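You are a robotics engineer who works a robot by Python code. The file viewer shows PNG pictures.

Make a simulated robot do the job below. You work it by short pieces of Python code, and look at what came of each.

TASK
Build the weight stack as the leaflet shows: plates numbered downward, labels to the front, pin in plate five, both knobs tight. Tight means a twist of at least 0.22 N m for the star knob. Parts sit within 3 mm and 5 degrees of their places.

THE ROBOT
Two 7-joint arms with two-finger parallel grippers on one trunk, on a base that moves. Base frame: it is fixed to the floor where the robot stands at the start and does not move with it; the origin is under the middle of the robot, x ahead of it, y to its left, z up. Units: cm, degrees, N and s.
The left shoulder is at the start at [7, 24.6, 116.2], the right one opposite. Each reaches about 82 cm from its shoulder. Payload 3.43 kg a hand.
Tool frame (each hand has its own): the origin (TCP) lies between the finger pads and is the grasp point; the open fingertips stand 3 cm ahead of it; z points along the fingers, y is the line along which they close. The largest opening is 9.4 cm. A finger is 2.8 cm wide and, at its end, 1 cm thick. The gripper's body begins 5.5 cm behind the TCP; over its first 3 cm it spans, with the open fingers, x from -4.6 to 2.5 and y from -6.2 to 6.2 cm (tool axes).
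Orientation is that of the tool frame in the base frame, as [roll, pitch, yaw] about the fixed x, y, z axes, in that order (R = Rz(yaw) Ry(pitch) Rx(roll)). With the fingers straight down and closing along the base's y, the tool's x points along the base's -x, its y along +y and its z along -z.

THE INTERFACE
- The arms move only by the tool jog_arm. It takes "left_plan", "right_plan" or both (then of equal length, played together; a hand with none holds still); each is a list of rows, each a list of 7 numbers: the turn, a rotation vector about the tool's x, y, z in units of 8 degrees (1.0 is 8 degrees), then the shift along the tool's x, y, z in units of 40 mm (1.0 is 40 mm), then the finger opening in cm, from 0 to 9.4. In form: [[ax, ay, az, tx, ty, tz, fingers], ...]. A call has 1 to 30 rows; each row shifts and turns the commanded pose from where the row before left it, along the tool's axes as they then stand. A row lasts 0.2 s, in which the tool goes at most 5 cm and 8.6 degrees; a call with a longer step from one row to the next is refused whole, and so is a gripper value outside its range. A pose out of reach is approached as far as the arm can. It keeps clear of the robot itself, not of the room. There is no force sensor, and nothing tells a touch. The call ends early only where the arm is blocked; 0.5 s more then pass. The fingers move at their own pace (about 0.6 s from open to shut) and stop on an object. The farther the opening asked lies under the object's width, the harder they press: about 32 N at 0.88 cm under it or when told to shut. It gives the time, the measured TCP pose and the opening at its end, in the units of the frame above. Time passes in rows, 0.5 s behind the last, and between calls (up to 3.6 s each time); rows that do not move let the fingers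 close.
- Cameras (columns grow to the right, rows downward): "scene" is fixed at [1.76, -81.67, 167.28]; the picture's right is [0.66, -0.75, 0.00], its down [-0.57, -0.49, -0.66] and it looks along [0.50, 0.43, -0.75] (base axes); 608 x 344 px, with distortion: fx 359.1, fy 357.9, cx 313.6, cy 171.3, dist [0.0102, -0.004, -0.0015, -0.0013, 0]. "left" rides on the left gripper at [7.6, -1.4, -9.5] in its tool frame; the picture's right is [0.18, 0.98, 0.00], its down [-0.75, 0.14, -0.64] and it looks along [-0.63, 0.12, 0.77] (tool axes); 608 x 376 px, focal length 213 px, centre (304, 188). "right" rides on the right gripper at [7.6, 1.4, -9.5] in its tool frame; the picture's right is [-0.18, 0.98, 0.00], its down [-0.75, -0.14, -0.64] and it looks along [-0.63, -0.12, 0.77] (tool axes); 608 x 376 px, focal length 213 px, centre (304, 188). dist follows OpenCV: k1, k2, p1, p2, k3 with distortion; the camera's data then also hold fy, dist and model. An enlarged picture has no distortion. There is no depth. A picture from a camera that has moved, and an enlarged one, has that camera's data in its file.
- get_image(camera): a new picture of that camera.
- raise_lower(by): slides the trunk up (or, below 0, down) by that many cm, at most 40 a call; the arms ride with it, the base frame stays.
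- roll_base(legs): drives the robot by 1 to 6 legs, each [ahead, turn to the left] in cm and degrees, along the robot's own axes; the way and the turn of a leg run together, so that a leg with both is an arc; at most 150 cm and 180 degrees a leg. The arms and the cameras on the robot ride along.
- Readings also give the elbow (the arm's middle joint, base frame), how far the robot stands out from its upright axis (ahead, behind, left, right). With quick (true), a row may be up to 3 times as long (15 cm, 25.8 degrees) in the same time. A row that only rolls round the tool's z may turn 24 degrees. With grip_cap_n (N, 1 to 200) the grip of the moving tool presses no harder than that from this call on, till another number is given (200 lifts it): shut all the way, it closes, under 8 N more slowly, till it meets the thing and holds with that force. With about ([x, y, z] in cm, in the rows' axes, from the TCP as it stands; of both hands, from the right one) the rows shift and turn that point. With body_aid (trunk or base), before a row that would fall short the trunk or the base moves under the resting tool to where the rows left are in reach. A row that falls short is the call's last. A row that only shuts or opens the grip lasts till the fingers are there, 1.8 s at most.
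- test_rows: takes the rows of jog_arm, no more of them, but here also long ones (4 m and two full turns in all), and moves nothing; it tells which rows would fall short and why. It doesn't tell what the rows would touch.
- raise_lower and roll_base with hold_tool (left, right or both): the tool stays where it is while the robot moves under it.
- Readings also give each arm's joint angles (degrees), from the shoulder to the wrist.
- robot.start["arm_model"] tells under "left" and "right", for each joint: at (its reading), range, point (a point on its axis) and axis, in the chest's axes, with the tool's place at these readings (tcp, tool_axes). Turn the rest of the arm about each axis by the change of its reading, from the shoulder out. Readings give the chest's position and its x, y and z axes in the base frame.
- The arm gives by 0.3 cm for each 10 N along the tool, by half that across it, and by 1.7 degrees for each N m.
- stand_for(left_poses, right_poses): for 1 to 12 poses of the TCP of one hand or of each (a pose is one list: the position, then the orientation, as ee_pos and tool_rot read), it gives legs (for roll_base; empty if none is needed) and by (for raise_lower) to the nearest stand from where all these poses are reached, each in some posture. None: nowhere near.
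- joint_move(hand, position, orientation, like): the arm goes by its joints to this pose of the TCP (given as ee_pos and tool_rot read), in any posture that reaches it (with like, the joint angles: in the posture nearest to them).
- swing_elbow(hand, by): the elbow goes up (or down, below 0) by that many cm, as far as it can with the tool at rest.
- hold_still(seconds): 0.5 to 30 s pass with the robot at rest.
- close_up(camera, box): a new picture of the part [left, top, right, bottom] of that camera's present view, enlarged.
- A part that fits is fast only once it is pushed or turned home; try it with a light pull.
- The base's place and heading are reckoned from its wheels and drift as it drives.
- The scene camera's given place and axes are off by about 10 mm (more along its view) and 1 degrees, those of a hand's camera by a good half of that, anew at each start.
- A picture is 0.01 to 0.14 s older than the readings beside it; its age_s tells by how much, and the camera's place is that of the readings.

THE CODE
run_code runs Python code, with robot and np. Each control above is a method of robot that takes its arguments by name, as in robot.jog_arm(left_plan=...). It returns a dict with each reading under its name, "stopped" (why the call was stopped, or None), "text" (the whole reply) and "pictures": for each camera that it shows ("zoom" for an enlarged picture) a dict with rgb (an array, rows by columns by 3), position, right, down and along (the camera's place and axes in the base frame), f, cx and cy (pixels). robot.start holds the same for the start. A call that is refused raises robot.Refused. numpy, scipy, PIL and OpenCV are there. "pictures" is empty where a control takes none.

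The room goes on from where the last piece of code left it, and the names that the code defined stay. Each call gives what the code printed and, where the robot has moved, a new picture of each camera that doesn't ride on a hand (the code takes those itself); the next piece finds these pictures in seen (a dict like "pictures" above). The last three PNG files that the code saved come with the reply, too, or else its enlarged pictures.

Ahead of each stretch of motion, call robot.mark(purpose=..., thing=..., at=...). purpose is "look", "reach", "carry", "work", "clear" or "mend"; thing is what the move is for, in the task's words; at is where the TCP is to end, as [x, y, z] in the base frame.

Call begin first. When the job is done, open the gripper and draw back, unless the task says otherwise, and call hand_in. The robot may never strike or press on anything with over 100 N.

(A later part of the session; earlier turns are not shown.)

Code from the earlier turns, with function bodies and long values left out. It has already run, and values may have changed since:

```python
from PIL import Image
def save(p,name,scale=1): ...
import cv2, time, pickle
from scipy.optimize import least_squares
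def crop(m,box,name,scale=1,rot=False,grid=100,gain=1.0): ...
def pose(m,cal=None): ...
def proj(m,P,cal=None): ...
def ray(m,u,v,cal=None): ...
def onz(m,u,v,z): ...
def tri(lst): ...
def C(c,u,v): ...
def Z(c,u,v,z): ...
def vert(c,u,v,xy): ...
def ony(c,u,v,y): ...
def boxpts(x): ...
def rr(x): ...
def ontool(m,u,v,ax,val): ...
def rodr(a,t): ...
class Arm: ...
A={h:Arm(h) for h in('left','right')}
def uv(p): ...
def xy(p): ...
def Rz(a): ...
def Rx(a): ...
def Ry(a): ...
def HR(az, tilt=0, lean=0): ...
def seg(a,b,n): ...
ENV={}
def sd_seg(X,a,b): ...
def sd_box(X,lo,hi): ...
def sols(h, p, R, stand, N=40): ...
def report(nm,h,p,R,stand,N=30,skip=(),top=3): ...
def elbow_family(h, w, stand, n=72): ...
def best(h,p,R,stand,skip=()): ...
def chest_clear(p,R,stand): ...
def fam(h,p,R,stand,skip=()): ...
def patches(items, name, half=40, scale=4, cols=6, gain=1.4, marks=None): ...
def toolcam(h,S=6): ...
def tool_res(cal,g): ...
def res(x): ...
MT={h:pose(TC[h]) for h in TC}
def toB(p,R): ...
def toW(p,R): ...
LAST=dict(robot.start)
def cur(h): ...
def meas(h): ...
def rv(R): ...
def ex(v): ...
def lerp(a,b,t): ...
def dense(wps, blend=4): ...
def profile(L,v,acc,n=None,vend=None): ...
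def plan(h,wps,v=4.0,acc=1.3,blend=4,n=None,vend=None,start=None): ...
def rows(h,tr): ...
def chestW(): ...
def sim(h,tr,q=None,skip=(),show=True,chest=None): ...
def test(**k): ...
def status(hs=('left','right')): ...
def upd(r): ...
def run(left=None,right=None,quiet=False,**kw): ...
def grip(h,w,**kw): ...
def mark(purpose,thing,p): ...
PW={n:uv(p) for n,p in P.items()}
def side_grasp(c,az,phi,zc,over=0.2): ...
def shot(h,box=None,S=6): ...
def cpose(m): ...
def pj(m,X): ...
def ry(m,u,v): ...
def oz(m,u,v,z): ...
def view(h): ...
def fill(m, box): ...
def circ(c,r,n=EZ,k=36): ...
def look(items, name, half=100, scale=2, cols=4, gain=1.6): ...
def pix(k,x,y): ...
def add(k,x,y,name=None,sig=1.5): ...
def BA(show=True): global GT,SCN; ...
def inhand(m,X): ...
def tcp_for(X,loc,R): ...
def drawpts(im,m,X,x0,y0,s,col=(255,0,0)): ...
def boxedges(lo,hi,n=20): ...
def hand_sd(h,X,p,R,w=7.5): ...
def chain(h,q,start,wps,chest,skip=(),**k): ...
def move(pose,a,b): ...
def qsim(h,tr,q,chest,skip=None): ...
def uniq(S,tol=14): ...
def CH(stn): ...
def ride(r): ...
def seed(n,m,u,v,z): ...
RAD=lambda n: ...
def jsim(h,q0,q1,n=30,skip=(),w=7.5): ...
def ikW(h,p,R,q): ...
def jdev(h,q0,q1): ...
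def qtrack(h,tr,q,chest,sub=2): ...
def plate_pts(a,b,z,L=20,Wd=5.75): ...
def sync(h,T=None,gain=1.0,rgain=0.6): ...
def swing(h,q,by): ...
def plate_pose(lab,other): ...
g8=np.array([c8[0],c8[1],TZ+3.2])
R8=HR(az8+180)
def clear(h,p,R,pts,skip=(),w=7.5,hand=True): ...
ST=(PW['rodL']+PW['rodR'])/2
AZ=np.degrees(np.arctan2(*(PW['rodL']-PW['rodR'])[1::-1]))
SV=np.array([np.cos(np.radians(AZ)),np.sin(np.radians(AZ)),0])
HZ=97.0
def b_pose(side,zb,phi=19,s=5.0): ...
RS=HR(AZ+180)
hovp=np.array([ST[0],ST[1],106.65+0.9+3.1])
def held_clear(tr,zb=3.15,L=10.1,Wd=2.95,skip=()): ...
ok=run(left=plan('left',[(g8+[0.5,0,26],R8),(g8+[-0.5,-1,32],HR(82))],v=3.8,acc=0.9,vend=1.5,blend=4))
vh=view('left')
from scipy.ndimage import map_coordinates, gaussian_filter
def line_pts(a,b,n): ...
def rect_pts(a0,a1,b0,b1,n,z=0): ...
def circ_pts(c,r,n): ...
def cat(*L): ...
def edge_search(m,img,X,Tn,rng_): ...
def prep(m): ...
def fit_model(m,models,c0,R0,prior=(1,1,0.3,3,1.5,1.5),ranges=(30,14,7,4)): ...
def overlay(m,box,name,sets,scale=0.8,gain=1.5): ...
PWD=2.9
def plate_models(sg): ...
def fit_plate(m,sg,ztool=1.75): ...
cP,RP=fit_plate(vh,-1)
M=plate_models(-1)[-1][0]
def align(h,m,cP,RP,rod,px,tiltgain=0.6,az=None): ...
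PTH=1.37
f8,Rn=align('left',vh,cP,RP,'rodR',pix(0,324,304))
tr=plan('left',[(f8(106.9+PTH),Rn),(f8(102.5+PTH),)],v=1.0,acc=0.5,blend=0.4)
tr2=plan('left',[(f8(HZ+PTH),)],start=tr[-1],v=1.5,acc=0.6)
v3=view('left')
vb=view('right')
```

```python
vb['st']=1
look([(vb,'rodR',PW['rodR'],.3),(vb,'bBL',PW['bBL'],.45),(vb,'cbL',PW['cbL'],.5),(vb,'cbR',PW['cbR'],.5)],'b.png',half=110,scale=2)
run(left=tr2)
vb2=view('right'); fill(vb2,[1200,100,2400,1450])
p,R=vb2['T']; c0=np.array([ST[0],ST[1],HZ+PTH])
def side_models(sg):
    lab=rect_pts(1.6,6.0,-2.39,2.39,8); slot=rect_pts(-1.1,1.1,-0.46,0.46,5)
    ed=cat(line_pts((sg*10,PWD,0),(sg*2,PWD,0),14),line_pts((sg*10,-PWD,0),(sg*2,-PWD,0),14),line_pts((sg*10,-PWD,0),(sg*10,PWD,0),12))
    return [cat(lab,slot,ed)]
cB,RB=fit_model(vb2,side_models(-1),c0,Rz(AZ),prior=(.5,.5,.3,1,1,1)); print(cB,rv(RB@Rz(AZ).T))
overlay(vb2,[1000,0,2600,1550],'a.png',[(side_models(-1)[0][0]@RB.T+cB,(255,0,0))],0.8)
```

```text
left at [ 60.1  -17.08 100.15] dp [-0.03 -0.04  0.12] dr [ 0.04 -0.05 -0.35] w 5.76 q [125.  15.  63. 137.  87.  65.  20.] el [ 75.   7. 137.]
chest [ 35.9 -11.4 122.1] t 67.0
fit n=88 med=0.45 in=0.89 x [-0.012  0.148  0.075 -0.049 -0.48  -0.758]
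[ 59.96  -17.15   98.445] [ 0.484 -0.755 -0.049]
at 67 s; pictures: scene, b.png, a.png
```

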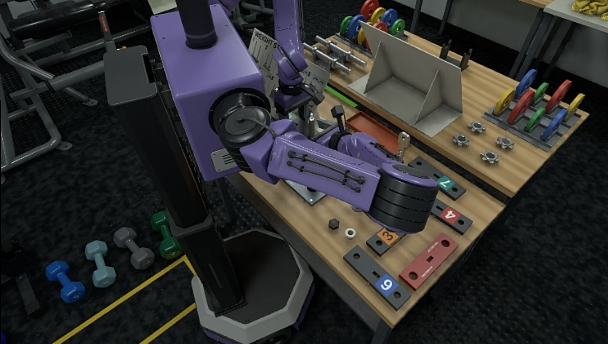

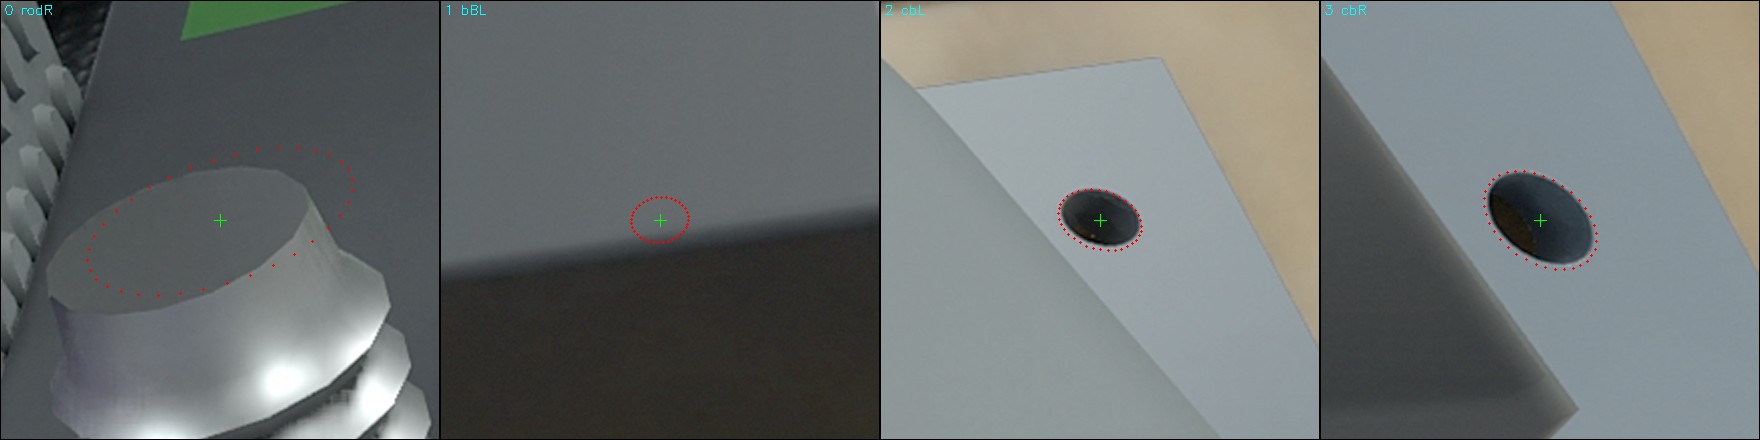

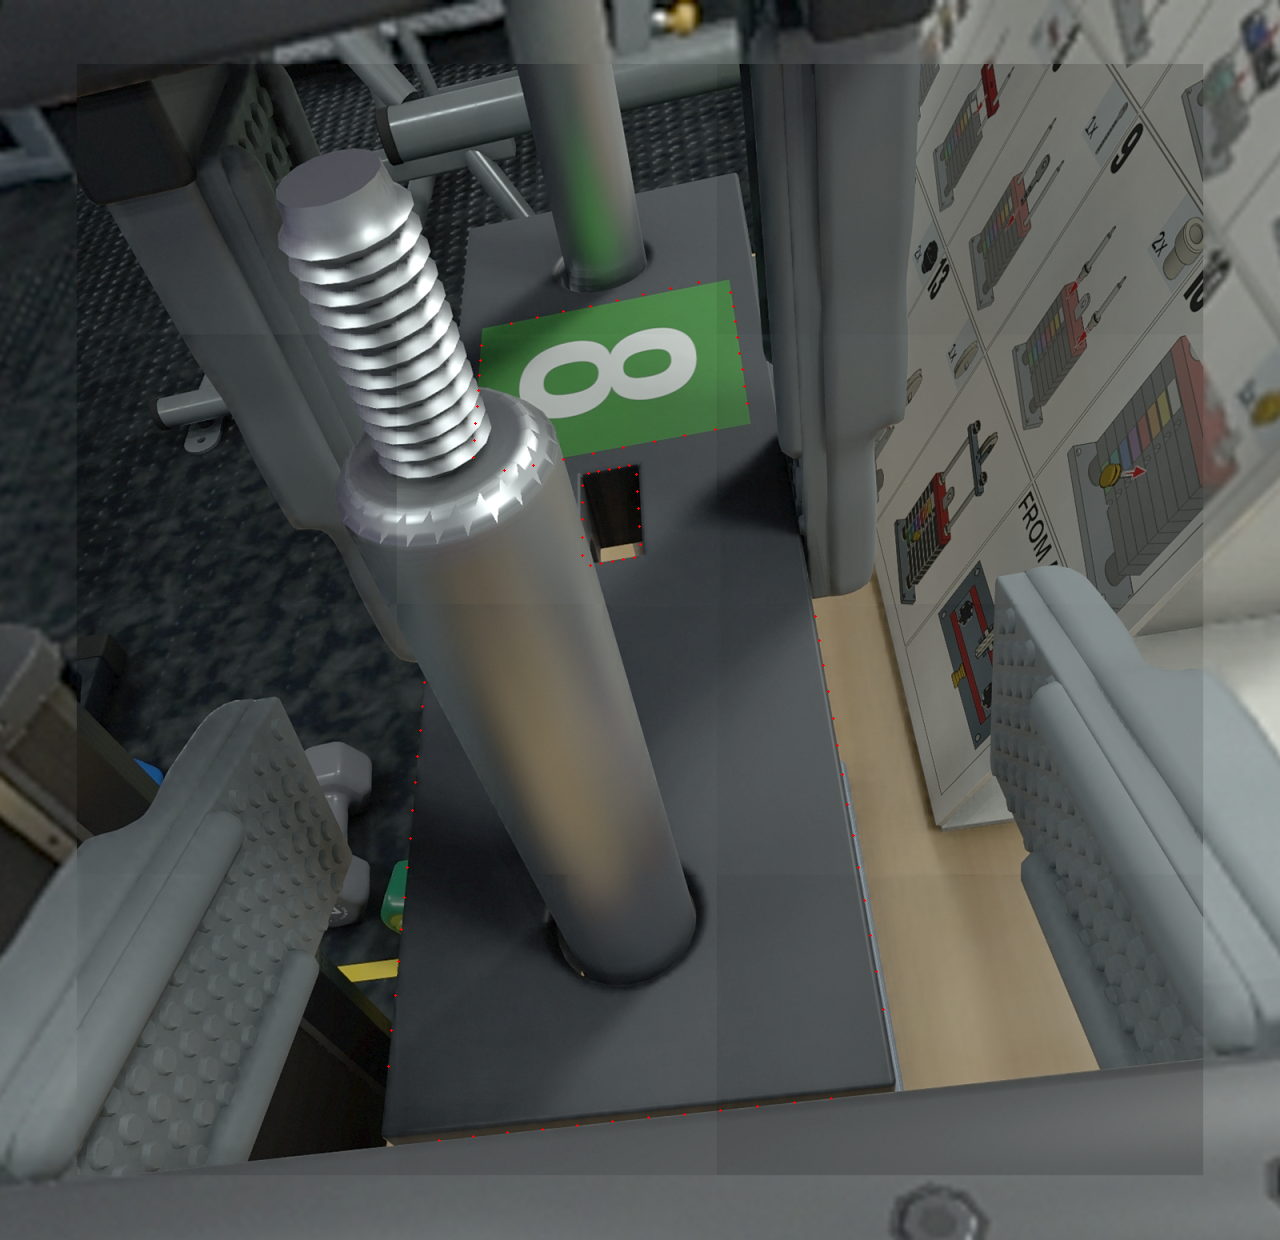

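```python
add(0,180,241,sig=3); add(2,1101,218); add(3,1541,218)
eB=PW['rodR']-oz(*pix(0,180,241),106.65); print(eB)
p,R=vb2['T']; sync('right',(p+[0.12,0,-0.03],R),1.0,1.0)
bp,bR=b_pose(-1,HZ); print(bp-cur('right')[0],rv(bR@cur('right')[1].T))
mark('reach','plate 8',bp)
run(right=[lerp((*cur('right'),9.4),(bp,bR,6.8),0.6),(bp,bR,6.8),(bp,bR,0)]); status(('left',))
```

```text
[0.085 0.054 0.001]
[-0.314 -0.086  0.094] [-0.054  0.184 -0.298]
right at [ 60.08 -24.65  99.28] dp [-0.07 -0.13 -0.12] dr [-0.3   0.16 -0.01] w 6.21 q [104.  60.  41. 133.   3. -36.  70.] el [ 43. -65. 124.]
chest [ 35.9 -11.5 122.1] t 68.5
left at [ 60.14 -17.09 100.17] dp [ 0.01 -0.04  0.14] dr [ 0.24 -0.05 -0.05] w 5.76 q [125.  15.  63. 137.  87.  65.  20.] el [ 75.   7. 137.]
chest [ 35.9 -11.5 122.1] t 68.5
at 68 s; pictures: scene
```

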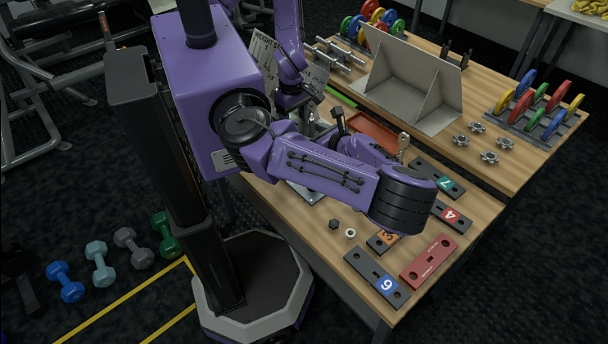

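```python
vb2=view('right'); fill(vb2,[1300,700,2400,1500]); crop(vb2,[1200,650,2500,1550],'a.png',1.2,gain=1.8)
def ontool(m,u,v,ax,val):
    a,b=MT[m['cam']]; d=b@np.array([(u-m['cx'])/m['f'],(v-m['cy'])/m['f'],1]); return a+d*(val-a[ax])/d[ax]
for nm,q in dict(upper=(575,860),upper2=(597,885),lower=(715,1110),lower2=(737,1135)).items(): print(nm,ontool(*C('RA',*q),1,-4.5))
for nm,q in dict(upper=(335,602),upper2=(297,650),lower=(305,922),lower2=(276,960)).items(): print(nm,ontool(*C('RB',*q),1,4.5))
```

```text
upper [ 1.294 -4.5    0.162]
upper2 [ 1.046 -4.5    0.238]
lower [-0.819 -4.5    0.174]
lower2 [-1.14 -4.5   0.26]
upper [ 1.738  4.5   -0.366]
upper2 [1.122 4.5   0.22 ]
lower [-0.437  4.5   -0.267]
lower2 [-1.141  4.5    0.246]
at 68 s; pictures: a.png
```

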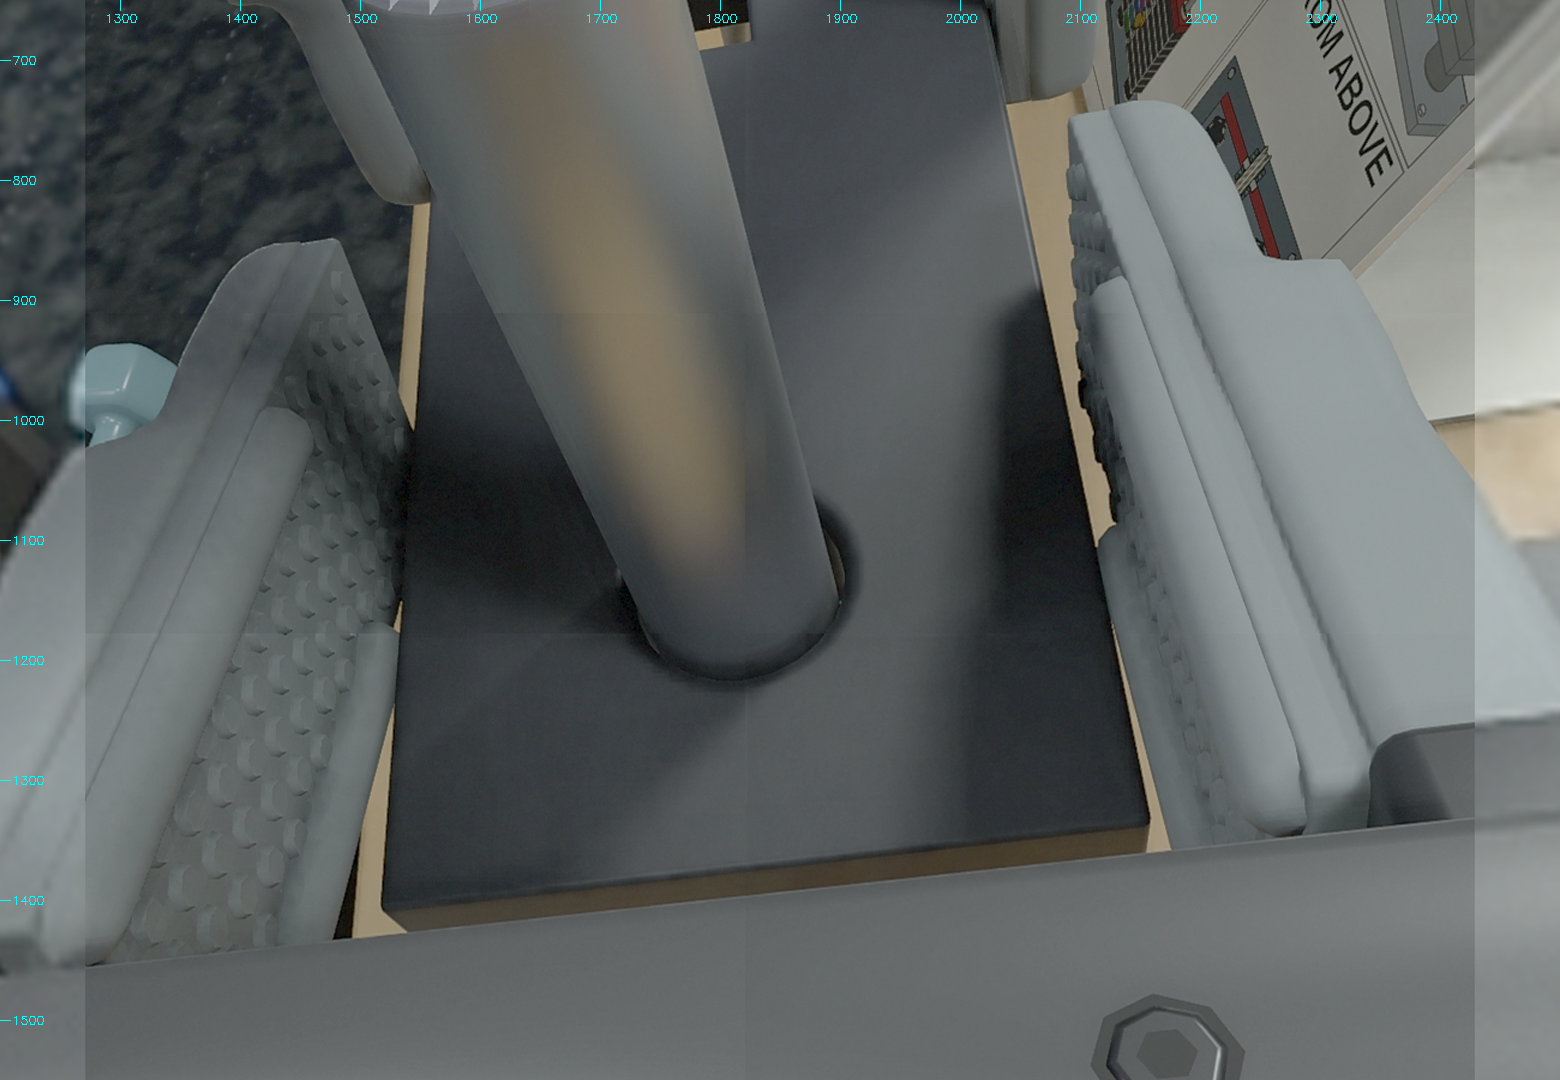

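```python
def b_pose(side,zb,phi=19,s0=7.0):
    R=HR(AZ+(180 if side>0 else 0),90-phi); X=ST+side*s0*SV; X[2]=zb+0.28
    return X-R@[-1.13,0,0.1],R
p,R=cur('right'); sync('right',(p+[0,-0.06,-0.06],R),1,0)
bp,bR=b_pose(-1,HZ+0.05); print(bp-p)
tr=[(p,R,7.0),(p,R,7.0),((p+bp)/2,bR,7.0),(bp,bR,7.0),(bp,bR,7.0),(bp,bR,0)]
sim('right',tr+plan('right',[b_pose(-1,77.6)],start=tr[-1])); test(right=tr)
mark('mend','plate 8',bp); run(right=tr); status(('left',))
vb2=view('right'); fill(vb2,[1300,700,2400,1500]); crop(vb2,[1200,650,2500,1550],'a.png',0.9,gain=1.8)
```

```text
[-0.003  0.654 -0.969]
right rows 14 err 0.01 lim 11 q [ 63.  44.  54.  99.  10. -41.  46.] el [ 48. -60. 110.] [(-0.81, 'rodR', 'fing', 5), (0.65, 'pin', 'wrist', 13), (1.25, 'pin', 'flange', 13), (2.62, 'pin', 'body2', 11)]
every row is in reach
right at [ 60.16 -23.82  98.48] dp [0.02 0.04 0.05] dr [ 0.    0.2  -0.01] w 6.26 q [101.  58.  43. 132.   4. -34.  68.] el [ 44. -65. 123.]
chest [ 35.9 -11.4 122.1] t 70.8
left at [ 60.15 -17.09 100.17] dp [ 0.02 -0.04  0.14] dr [ 0.14 -0.05 -0.25] w 5.76 q [125.  15.  63. 137.  87.  65.  19.] el [ 74.   7. 138.]
chest [ 35.9 -11.4 122.1] t 70.8
at 71 s; pictures: scene, a.png
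```

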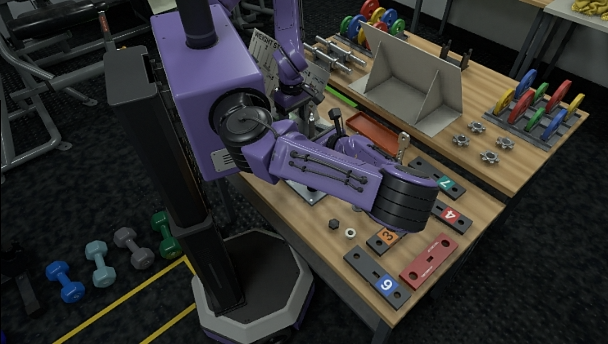

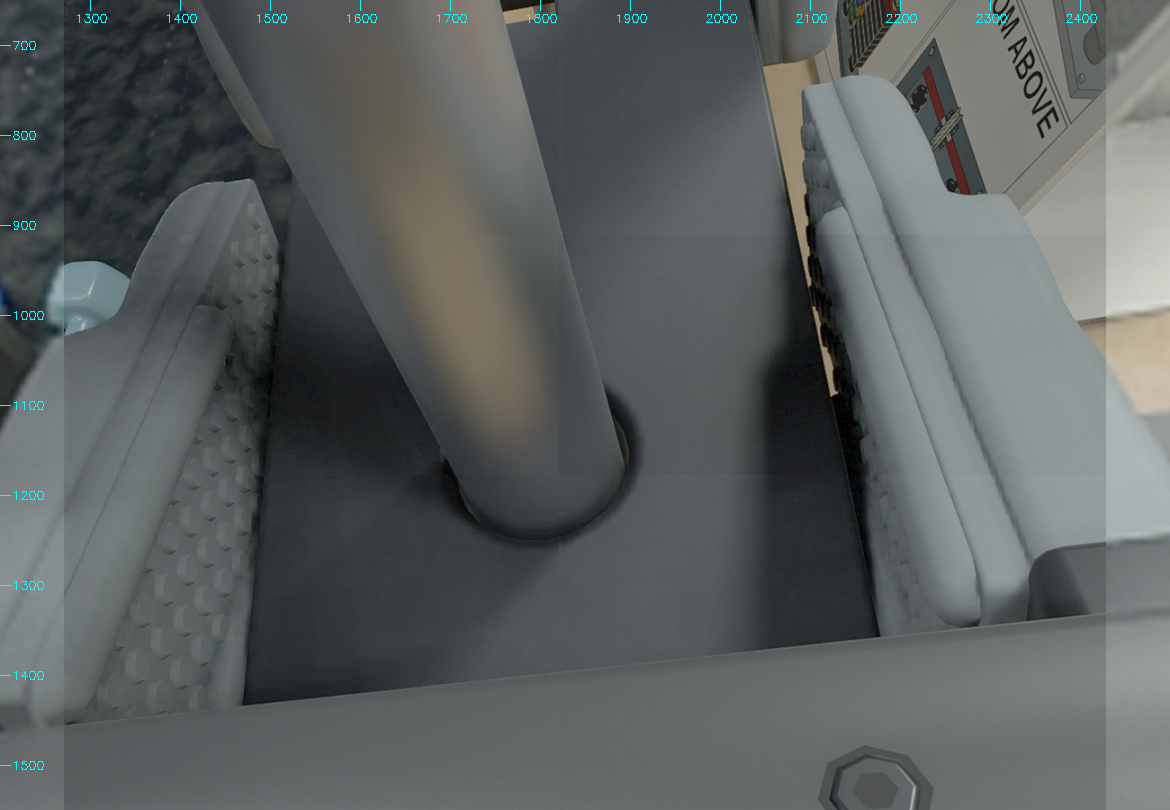

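```python
def sd_cyl(X,c,a,r,hh):
    d=X-c; t=d@a; rad=np.linalg.norm(d-t[:,None]*a,axis=1); q=np.c_[rad-r,abs(t)-hh]
    return np.linalg.norm(np.maximum(q,0),axis=1)+np.minimum(q.max(1),0)
lowp,lowR=b_pose(-1,77.6-0.15)
q=sim('right',plan('right',[(lowp,lowR)]),show=False); o,Rb=chestW(); p_,R_,pts,axs=A['right'].fk(q); w=Rb@pts[5]+o
X=seg([PW['pin'][0],PW['pin'][1],76],[PW['pin'][0],PW['pin'][1],81.9],12); print(PW['pin'],w)
print('discs',sd_cyl(X,w,Rb@axs[5],4.3,3.3).min()-1.3,'flange',sd_cyl(X,lowp-15*lowR[:,2],lowR[:,2],3.7,4).min()-1.3)
mark('clear','plate 8',[ST[0],ST[1],112])
p,R=cur('left'); run(left=[(p,R,7.6),(p,R,7.6)])
vb2=view('right'); fill(vb2,[1300,300,2300,1400])
def side_models(sg):
    lab=rect_pts(1.6,6.0,-2.39,2.39,8); slot=rect_pts(-1.1,1.1,-0.46,0.46,5)
    ed=cat(line_pts((sg*10,PWD,0),(sg*2,PWD,0),14),line_pts((sg*10,-PWD,0),(sg*2,-PWD,0),14),line_pts((-sg*10,-PWD,0),(-sg*10,PWD,0),10))
    return [cat(lab,slot,ed)]
cB,RB=fit_model(vb2,side_models(-1),c0,Rz(AZ),prior=(.5,.5,.5,1,3,2)); print(cB,rv(RB@Rz(AZ).T))
overlay(vb2,[1000,0,2600,1550],'a.png',[(side_models(-1)[0][0]@RB.T+cB,(255,0,0))],0.6)
```

```text
[ 66.177 -39.543  82.678] [ 60.215 -41.829  85.018]
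discs 1.4735626188958137 flange 1.3610706769219811
left at [ 59.94 -16.99 100.13] dp [-0.18  0.06  0.1 ] dr [ 0.24 -0.05 -0.25] w 7.59 q [125.  15.  63. 137.  87.  65.  20.] el [ 75.   7. 137.]
chest [ 35.7 -11.6 122.2] t 72.1
fit n=47 med=0.91 in=0.87 x [ 0.144  0.014 -0.213 -0.014  0.62  -1.827]
[ 60.093 -16.994  98.157] [-0.611 -1.83  -0.014]
at 72 s; pictures: scene, a.png
```

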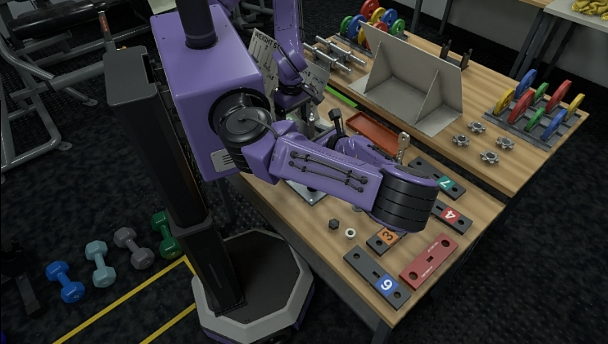

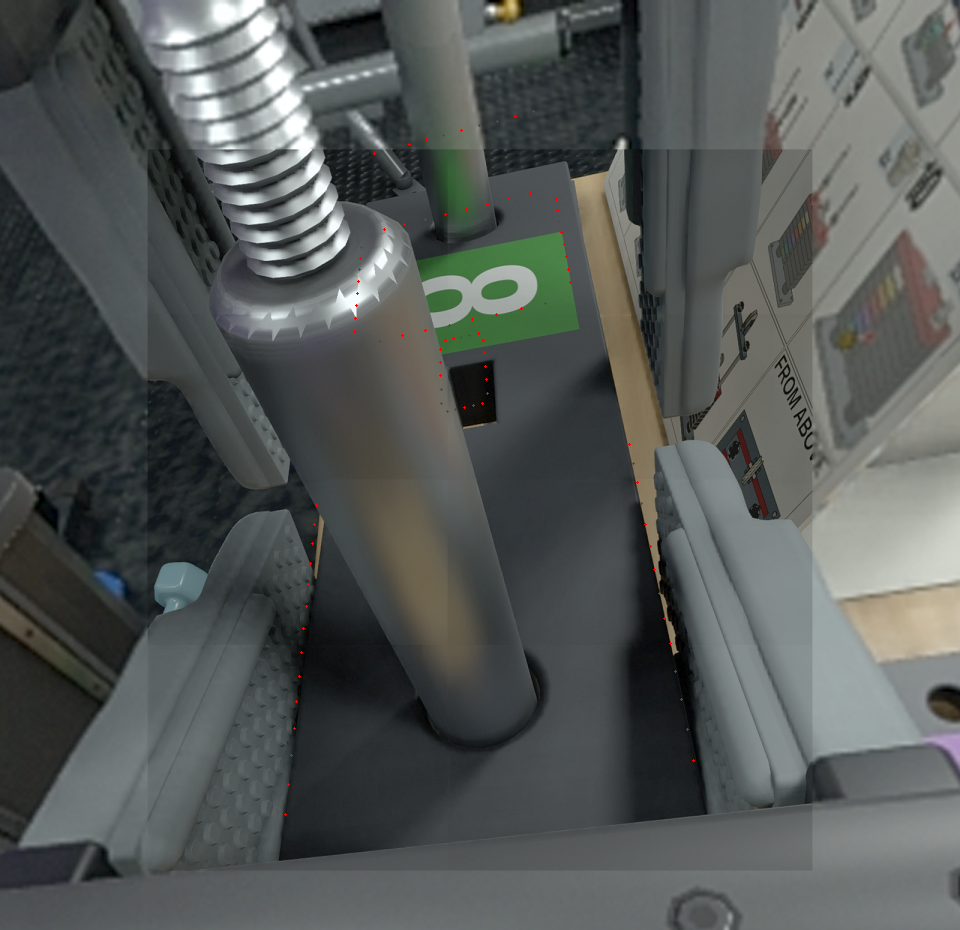

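```python
def fit_side(m,sg,zb,tilts=(0,2,4,6,8)):
    best=None; img=prep(m); M,Tn=side_models(sg)[0]; M=M[:52]; Tn=Tn[:52]
    for t in np.arange(-2,11,0.5):
        R0=Rz(AZ)@Ry(-sg*t); c=ST+sg*8.3*SV; c[2]=zb+PTH; c=c-R0@[sg*8.3,0,0]
        u=pj(m,M@R0.T+c); e,n,ok=edge_search(m,img,M@R0.T+c,Tn@R0.T,8); sc=ok.sum()+(np.linalg.norm(e-u,axis=1)[ok]<5).sum()
        if best is None or sc>best[0]: best=(sc,t,c,R0)
    c,R=fit_model(m,side_models(sg),best[2],best[3],prior=(.3,.3,.4,1,2,1),ranges=(16,8,4))
    print('t0',best[1],'centre',c,'rot',rv(R@Rz(AZ).T),'ends z',(c+R@[sg*7.5,0,0])[2],(c-R@[sg*7.5,0,0])[2]); return c,R
cB,RB=fit_side(vb2,-1,HZ+0.05)
overlay(vb2,[1000,0,2600,1550],'a.png',[(side_models(-1)[0][0]@RB.T+cB,(255,0,0))],0.6); print(LAST['right_width'])
```

```text
fit n=72 med=0.75 in=0.81 x [ 0.237 -0.045 -0.101 -0.2   -0.419  0.82 ]
t0 5.0 centre [ 60.152 -16.942  97.575] rot [-4.585  0.789 -0.236] ends z 98.17424755287092 96.97584209156912
6.26
at 72 s; pictures: a.png
```

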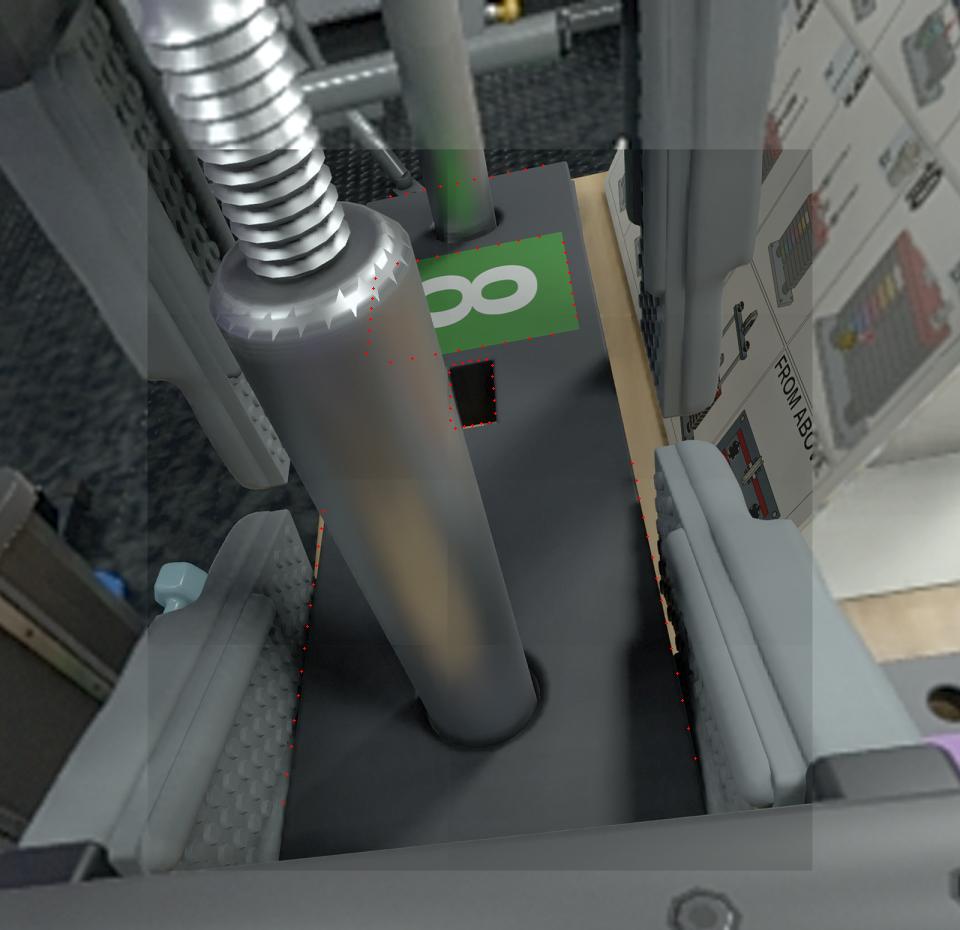

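```python
p,R=cur('right'); pl,Rl=cur('left')
trR=plan('right',[(p+[0,0,-19.45],)],v=2.4,acc=0.8,vend=0.35)
trL=plan('left',[(pl+[0,0,12.5],Rl,7.6)],v=2.5,acc=0.8)
sim('right',trR,skip=('rodR',)); sim('left',trL)
mark('carry','plate 8',trR[-1][0]); run(left=trL,right=trR)
vb2=view('right'); fill(vb2,[1300,300,2300,1400]); cB,RB=fit_side(vb2,-1,77.6)
overlay(vb2,[1000,0,2600,1550],'a.png',[(side_models(-1)[0][0]@RB.T+cB,(255,0,0))],0.6)
vl=view('left'); save(dict(rgb=vl['small']),'b.png',2)
```

```text
right rows 13 err 0.01 lim 13 q [ 63.  43.  54.  99.  10. -41.  46.] el [ 48. -60. 110.] [(0.65, 'pin', 'wrist', 12), (1.25, 'pin', 'flange', 12), (2.25, 'pin', 'fore', 12), (2.6, 'pin', 'body2', 9)]
left rows 8 err 0.01 lim 7 q [135.  26.  78. 134. 104.  82.   2.] el [ 72.  13. 141.] [(1.96, 'rodL', 'body', 0), (3.29, 'rodL', 'body2', 0), (3.81, 'rodR', 'cam', 0), (4.51, 'rodR', 'body', 1)]
left at [ 59.96 -17.01 112.55] dp [-0.17  0.04  0.02] dr [ 0.14 -0.15 -0.25] w 7.59 q [136.  26.  78. 134. 104.  83.   2.] el [ 72.  13. 141.]
right at [ 60.05 -23.89  79.23] dp [-0.09 -0.02  0.25] dr [ 0.2  -0.1  -0.16] w 6.25 q [ 64.  44.  54. 100.  10. -41.  46.] el [ 48. -60. 110.]
chest [ 35.6 -11.4 122.1] t 75.1
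fit n=63 med=0.69 in=0.78 x [-0.032  0.021  0.07  -0.462  1.681  0.193]
t0 -1.5 centre [ 60.087 -17.174  79.257] rot [-0.182  0.198 -0.459] ends z 79.28058265567053 79.23305676265183
at 75 s; pictures: scene, a.png, b.png
```

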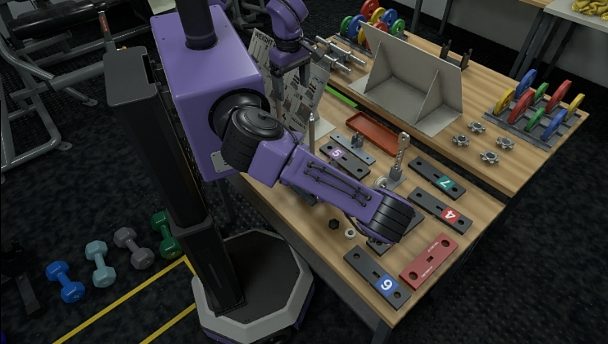

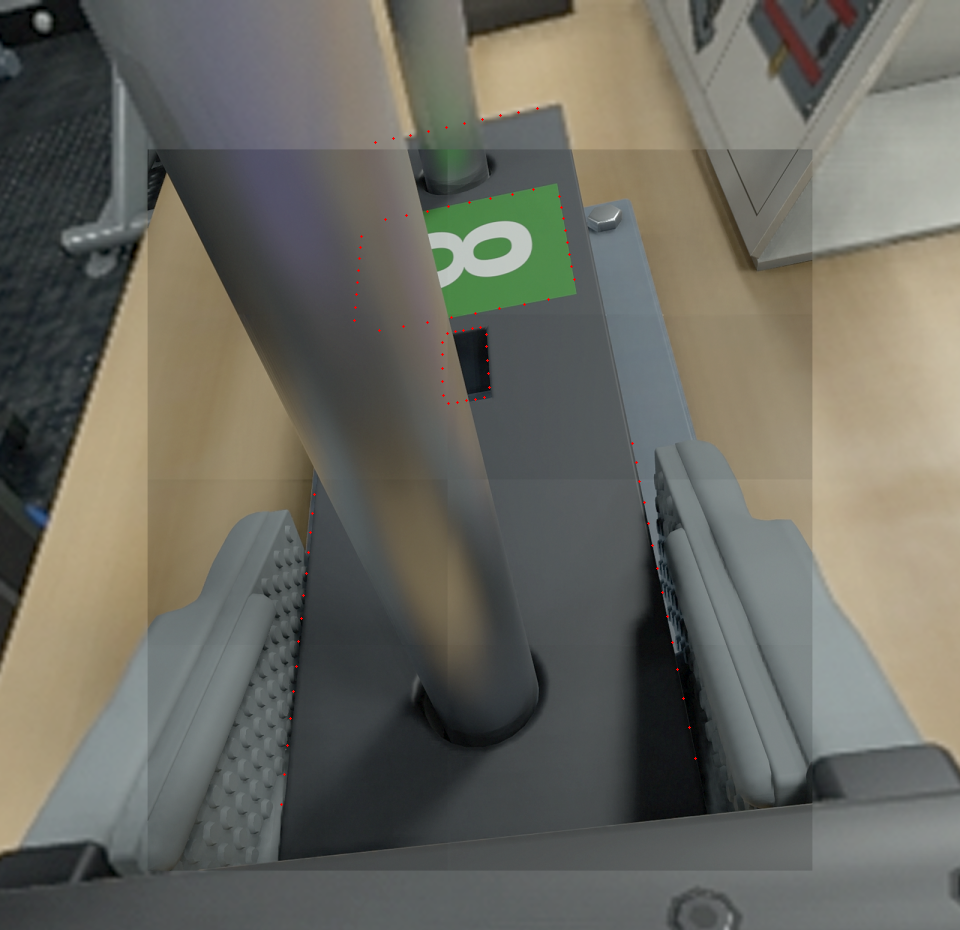

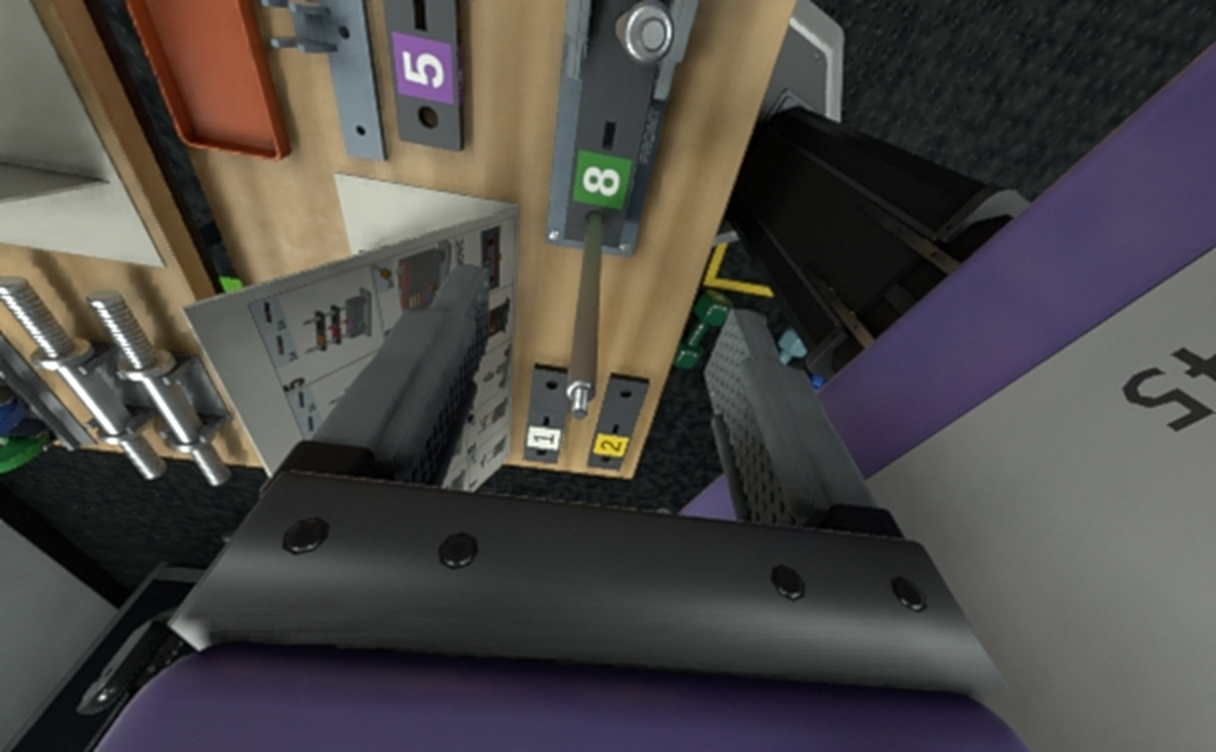

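```python
ENV['stem']=(np.vstack([seg([84.0,-39.7+d,75],[84.0,-39.7+d,94.2],15) for d in(-0.9,0.9)]),1.0)
def b_pose(side,zb,phi=9,s0=5.7):
    R=HR(AZ+(180 if side>0 else 0),90-phi); X=ST+side*s0*SV; X[2]=zb+0.3
    return X-R@[-1.13,0,0.1],R
PL={'7':('p7R','p7L'),'6':('p6R','p6L'),'5':('p5L','p5R'),'4':('p4R','p4L'),'3':('p3N','p3F'),'2':('p2L','p2R'),'1':('p1L','p1R'),'t':('tpN','tpF')}
for k in PL: print(k,*plate_pose(*PL[k]))
def wrap(a): return (a+180)%360-180
def arc(p0,p1,a0,a1,zs):
    # waypoints from p0 to p1 with azimuth going a0->a1 (unwrapped)
    n=len(zs); return [(np.r_[(p0+(p1-p0)*t)[:2],z],HR(a0+(a1-a0)*t)) for t,z in zip(np.linspace(0,1,n),zs)]
def cycle(k,a_prev,a_pick,a_place):
    c,az=plate_pose(*PL[k]); g=np.r_[c[:2],77.4]; S=np.r_[ST[:2],0]
    go=arc(S,g,a_prev,a_pick,[112,112,106,96])+[(g,HR(a_pick))]
    back=arc(g,S,a_pick,a_place,[100,108,113,113])+[(np.r_[ST[:2],100.1],HR(a_place))]
    return go,back
def search(stn,q0,start,seq='76543t',h='right',beam=6):
    ch=CH(stn); B=[(99,0,q0,start,[])]
    for k in seq:
        c,az=plate_pose(*PL[k]); N=[]
        for mm0,cost,q,(p,R,a0),hist in B:
            for side in (0,180):
                ap=a0+wrap(az+side-a0)
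                for ap in ([ap] if abs(ap-a0)<140 else [ap,ap-360*np.sign(ap-a0)]):
                    d=wrap(AZ-az) if k!='t' else wrap(2*(AZ-az))/2
                    for dd in ([d] if abs(d)<60 else [d,d-360*np.sign(d)] if abs(d)>140 else [d] if k!='t' else [d,d-180*np.sign(d)]):
                        go,back=cycle(k,a0,ap,ap+dd)
                        if not hist: go=[(np.r_[(p+go[-1][0])[:2]/2,104],HR((a0+ap)/2,20)),go[-2],go[-1]]
                        tr=plan(h,go+back,start=(p,R,7),v=8,acc=8,blend=0.01)
                        q2,mm,cl,jm=qsim(h,tr,q,ch)
                        if mm>0 and cl>0: N.append((min(mm0,mm),cost+abs(ap-a0)+abs(dd),q2,(tr[-1][0],tr[-1][1],ap+dd),hist+[(k,round(ap),round(ap+dd),round(mm),jm)]))
        N.sort(key=lambda t:t[1]-15*min(t[0],14)); B=N[:beam]
        if not B: print(stn,'fail at',k); return
    for b in B[:2]: print(stn,round(b[0]),round(b[1]),b[4],np.round(b[2]))
    return B
p,R=cur('right'); S1=chestW()
ex_=plan('right',[(p+[0,-6,6],R,8),([60,-42,101],HR(80,35),8)],blend=5); qx=sim('right',ex_)
t=time.time()
for stn in ((31,-11,5,120),(33,-20,6,122)):
    ps,Rs,_=move(ex_[-1],S1,CH(stn)); search(stn,qx,(ps,Rs,80+stn[2]+18),beam=3); print(time.time()-t)
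```

```text
7 [ 94.339 -49.036  75.593] -92.7329595419141
6 [ 52.607 -59.353  75.589] -90.63233103835279
5 [ 76.952 -22.458  75.593] 90.17056463356633
4 [ 83.956 -57.666  75.596] -85.9188611404653
3 [ 68.117 -53.475  75.594] 178.48862692567297
2 [51.54  23.148 75.589] 89.16515951054998
1 [62.322 23.429 75.597] 89.03597567178656
t [ 67.402 -66.283  75.609] -179.73690663544673
right rows 10 err 0.01 lim 0 q [170.  61.  -9. 137. -28. -49. 111.] el [ 32. -63. 135.] [(-0.39, 'rodR', 'fing', 0), (0.05, 'pin', 'body2', 2), (0.55, 'pin', 'body', 2), (1.2, 'pin', 'wrist', 0)]
(31, -11, 5, 120) fail at 6
4.574555397033691
(33, -20, 6, 122) fail at 6
8.836520910263062
at 75 s; pictures: none, as the robot has not moved
```

```python
def pushout(wps,sh,Dm=30):
    out=[wps[0]]
    for p,R in wps[1:-1]:
        p=np.array(p,float); w=p-19*R[:,2]-sh
        while np.linalg.norm(w)<Dm: w[0]+=0.5; p[0]+=0.5
        out.append((p,R))
    return out+[wps[-1]]
def shoulder(h,ch): return ch[0]+ch[1]@np.array([7,24.6*(1 if h=='left' else -1),0])
def arc(p0,p1,a0,a1,zs,ts=None):
    n=len(zs); ts=np.linspace(0,1,n) if ts is None else ts
    return [(np.r_[(p0+(p1-p0)*t)[:2],z],HR(a0+(a1-a0)*t)) for t,z in zip(ts,zs)]
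def cycle(k,a_prev,a_pick,a_place,sh):
    c,az=plate_pose(*PL[k]); g=np.r_[c[:2],77.4]; S=np.r_[ST[:2],0]
    zs={'6':[112,113,108,98,90,86],'7':[112,113,111,107,102,97],'5':[112,113,112,109,102,97]}.get(k,[112,113,111,106,101,95])
    go=pushout(arc(S,g,a_prev,a_pick,zs),sh)+[(g,HR(a_pick))]
    back=pushout(arc(g,S,a_pick,a_place,zs[::-1]),sh)+[(np.r_[ST[:2],100.1],HR(a_place))]
    return go,back
def search(stn,q0,start,seq='76543t',h='right',beam=6):
    ch=CH(stn); B=[(99,0,q0,start,[])]; sh=shoulder(h,ch)
    for k in seq:
        c,az=plate_pose(*PL[k]); N=[]; F=[]
        for mm0,cost,q,(p,R,a0),hist in B:
            for side in (0,180):
                ap=a0+wrap(az+side-a0)
                for ap in ([ap] if abs(ap-a0)<140 else [ap,ap-360*np.sign(ap-a0)]):
                    d=wrap(AZ-az) if k!='t' else wrap(2*(AZ-az))/2
                    for dd in ([d] if abs(d)<60 else [d,d-360*np.sign(d)] if abs(d)>140 else [d] if k!='t' else [d,d-180*np.sign(d)]):
                        go,back=cycle(k,a0,ap,ap+dd,sh)
                        if not hist: go=[(np.r_[(p+go[-1][0])[:2]/2,102],HR((a0+ap)/2,5)),go[-2],go[-1]]
                        tr=plan(h,go+back,start=(p,R,7),v=8,acc=8,blend=0.01)
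                        q2,mm,cl,jm=qsim(h,tr,q,ch)
                        if mm>0 and cl>0: N.append((min(mm0,mm),cost+abs(ap-a0)+abs(dd),q2,(tr[-1][0],tr[-1][1],ap+dd),hist+[(k,round(ap),round(ap+dd),round(mm),jm)]))
                        else: F.append((round(ap),round(ap+dd),mm,round(cl),np.round(q2)))
        N.sort(key=lambda t:t[1]-15*min(t[0],14)); 
        if not N: print(stn,'fail at',k,B[0][4],F[:4]); return
        B=N[:beam]
    for b in B[:2]: print(stn,round(b[0]),round(b[1]),b[4],np.round(b[2]))
    return B
p,R=cur('right'); S1=chestW()
ex_=plan('right',[(p+[0,0,11],R,8),([61,-31,95],HR(88,55),8),([68,-50,103],HR(70,15),8)],blend=4); qx=sim('right',ex_)
t=time.time()
for stn in ((31,-11,5,120),(33,-20,6,122),(31,-22,3,118),(28,-22,8,116)):
    ps,Rs,_=move(ex_[-1],S1,CH(stn)); print(ps); search(stn,qx,(ps,Rs,70+stn[2]+18),beam=3); print(time.time()-t)
```

```text
right rows 14 err 0.01 lim 12 q [158.  31.   0. 121. -10. -46. 110.] el [ 42. -55. 144.] [(-0.49, 'rodR', 'fing', 0), (1.12, 'pin', 'wrist', 0), (1.63, 'pin', 'flange', 0), (2.62, 'pin', 'body2', 1)]
[ 75.833 -33.964 100.958]
(31, -11, 5, 120) fail at 6 [('7', 87, 270, 6, 4)] [(269, 90, -9, 9, array([170.,  25.,  45., 136., -10., -69., 172.])), (269, 450, np.float64(0.0), 9, array([ 105.,   41.,   76.,  141.,  -58.,  -94., -139.])), (449, 270, -9, 9, array([ 146.,  147.,   35.,  134.,  -77., -143., -172.])), (449, 630, -9, 9, array([ 146.,  147.,   35.,  134.,  -76., -144., -172.]))]
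4.628378629684448
[ 78.227 -42.178 102.958]
(33, -20, 6, 122) fail at 6 [('7', 87, 270, 14, 1)] [(269, 90, -9, 9, array([ 103.,  147.,   42.,  144., -103.,  -92.,  -50.])), (269, 450, -9, 9, array([ 101.,  147.,   43.,  144., -103.,  -90.,  -50.])), (449, 270, -9, 9, array([ -22.,  133.,  147.,  142., -108.,  -27., -172.])), (449, 630, -9, 9, array([ -23.,  135.,  147.,  142., -109.,  -24., -172.]))]
10.901626348495483
[ 75.004 -46.515  98.958]
(31, -22, 3, 118) fail at 6 [('7', 87, 270, 18, 1)] [(269, 90, -9, 11, array([ 123.,  129.,   35.,  144.,  -85., -113.,  -24.])), (269, 450, -9, 11, array([ 125.,  121.,   34.,  144.,  -84., -110.,  -20.])), (449, 270, -9, 11, array([ 142.,  147.,   27.,  144.,  -61., -164., -172.])), (449, 630, -9, 11, array([ 141.,  147.,   28.,  144.,  -61., -164., -172.]))]
16.50907802581787
[ 73.973 -42.587  96.958]
(28, -22, 8, 116) fail at 6 [('7', 87, 270, 15, 1)] [(269, 90, -9, 13, array([ 126.,  137.,   41.,  144.,  -78., -124.,  -23.])), (269, 450, -9, 13, array([ 126.,  138.,   42.,  144.,  -78., -124.,  -23.])), (449, 270, -9, 13, array([ 139.,  147.,   36.,  144.,  -55., -164., -172.])), (449, 630, -9, 13, array([ 139.,  147.,   37.,  144.,  -55., -164., -172.]))]
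21.44562602043152
at 75 s; pictures: none, as the robot has not moved
```

```python
def search2(stn,seq='6543t',h='right',beam=4,show=3):
    ch=CH(stn); sh=shoulder(h,ch); B=[]; p0=np.r_[ST[:2],100.1]
    for a0 in (90,-90):
        for q,pts in uniq(sols(h,p0,HR(a0),stn,25),22):
            q2,mm,cl,jm=qsim(h,plan(h,[(p0+[0,0,12],)],start=(p0,HR(a0),7),v=8,acc=8),q,ch)
            if mm>4 and cl>0: B.append((mm,0,q,(p0,HR(a0),a0),[(a0,np.round(q).tolist())]))
    print(stn,'starts',len(B))
    for k in seq:
        c,az=plate_pose(*PL[k]); N=[]
        for mm0,cost,q,(p,R,a0),hist in B:
            for side in (0,180):
                ap=a0+wrap(az+side-a0)
                for ap in ([ap] if abs(ap-a0)<140 else [ap,ap-360*np.sign(ap-a0)]):
                    d=wrap(AZ-az) if k!='t' else wrap(2*(AZ-az))/2
                    for dd in ([d] if abs(d)<60 else [d,d-360*np.sign(d)] if abs(d)>140 else [d] if k!='t' else [d,d-180*np.sign(d)]):
                        go,back=cycle(k,a0,ap,ap+dd,sh)
                        tr=plan(h,go+back,start=(p,R,7),v=9,acc=9,blend=0.01)
                        q2,mm,cl,jm=qsim(h,tr,q,ch)
                        if mm>0 and cl>0: N.append((min(mm0,mm),cost+abs(ap-a0)+abs(dd),q2,(tr[-1][0],tr[-1][1],ap+dd),hist+[(k,round(ap),round(ap+dd),round(mm),jm)]))
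        N.sort(key=lambda t:t[1]-15*min(t[0],14))
        if not N: print('  fail at',k); return
        B=N[:beam]
    for b in B[:show]: print('  ',round(b[0]),round(b[1]),b[4],np.round(b[2]))
t=time.time()
for stn in ((35.7,-11.4,-18,126),(35.7,-11.4,-12,126),(27,-13,0,124)):
    search2(stn); print(time.time()-t)
```

```text
(35.7, -11.4, -18, 126) starts 7
   17 726 [(-90, [73.0, 17.0, 88.0, 128.0, 34.0, 116.0, 144.0]), ('6', -91, 90, 17, 4), ('5', 90, 90, 29, 4), ('4', 94, -90, 29, 4), ('3', -2, -90, 20, 4), ('t', 0, -90, 19, 4)] [ 73.  17.  87. 128.  34. 115. 144.]
   17 726 [(-90, [73.0, 17.0, 88.0, 128.0, 34.0, 116.0, 144.0]), ('6', -91, 90, 17, 4), ('5', 90, 90, 29, 4), ('4', 94, -90, 29, 4), ('3', -2, -90, 20, 4), ('t', 0, 90, 19, 4)] [ 86.  15.  80. 128.  49. 100. -26.]
   14 726 [(-90, [73.0, 17.0, 88.0, 128.0, 34.0, 116.0, 144.0]), ('6', -91, 90, 17, 4), ('5', 90, 90, 29, 4), ('4', 94, -90, 29, 4), ('3', -2, -90, 20, 4), ('t', -180, -90, 14, 7)] [ 68.  17.  90. 128.  28. 121. 140.]
25.828800916671753
(35.7, -11.4, -12, 126) starts 9
   4 726 [(-90, [91.0, 20.0, 76.0, 132.0, 53.0, 95.0, 163.0]), ('6', -91, 90, 13, 7), ('5', 90, 90, 20, 4), ('4', 94, -90, 7, 7), ('3', -2, -90, 4, 7), ('t', 0, 90, 9, 7)] [118.  10.  61. 132.  79.  64.  -6.]
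   16 902 [(-90, [76.0, 22.0, 86.0, 132.0, -70.0, -112.0, 45.0]), ('6', -91, 90, 16, 6), ('5', -90, -90, 17, 6), ('4', -86, 90, 20, 4), ('3', -2, -90, 19, 4), ('t', -180, -90, 19, 4)] [  75.   22.   86.  132.  -70. -113.   45.]
   1 726 [(-90, [142.0, -7.0, 52.0, 132.0, 113.0, 35.0, 170.0]), ('6', -91, 90, 12, 7), ('5', 90, 90, 15, 2), ('4', 94, -90, 1, 1), ('3', -2, -90, 2, 1), ('t', 0, -90, 2, 7)] [141.  -6.  52. 132. 112.  35. 170.]
62.73891353607178
(27, -13, 0, 124) starts 6
   18 726 [(-90, [77.0, 33.0, 92.0, 127.0, 41.0, 113.0, 146.0]), ('6', -91, 90, 18, 4), ('5', 90, 90, 33, 4), ('4', 94, -90, 28, 6), ('3', -2, -90, 21, 4), ('t', 0, -90, 20, 4)] [ 73.  32.  95. 127.  37. 117. 143.]
   18 726 [(-90, [77.0, 33.0, 92.0, 127.0, 41.0, 113.0, 146.0]), ('6', -91, 90, 18, 4), ('5', 90, 90, 33, 4), ('4', 94, -90, 28, 6), ('3', -2, -90, 21, 4), ('t', 0, 90, 20, 4)] [ 79.  33.  90. 127.  44. 110. -32.]
   5 726 [(-90, [77.0, 33.0, 92.0, 127.0, 41.0, 113.0, 146.0]), ('6', -91, 90, 18, 4), ('5', 90, 90, 33, 4), ('4', 94, -90, 28, 6), ('3', -2, -90, 21, 4), ('t', -180, -90, 5, 7)] [ 66.  32. 101. 127.  29. 125. 138.]
89.33051753044128
at 75 s; pictures: none, as the robot has not moved
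```

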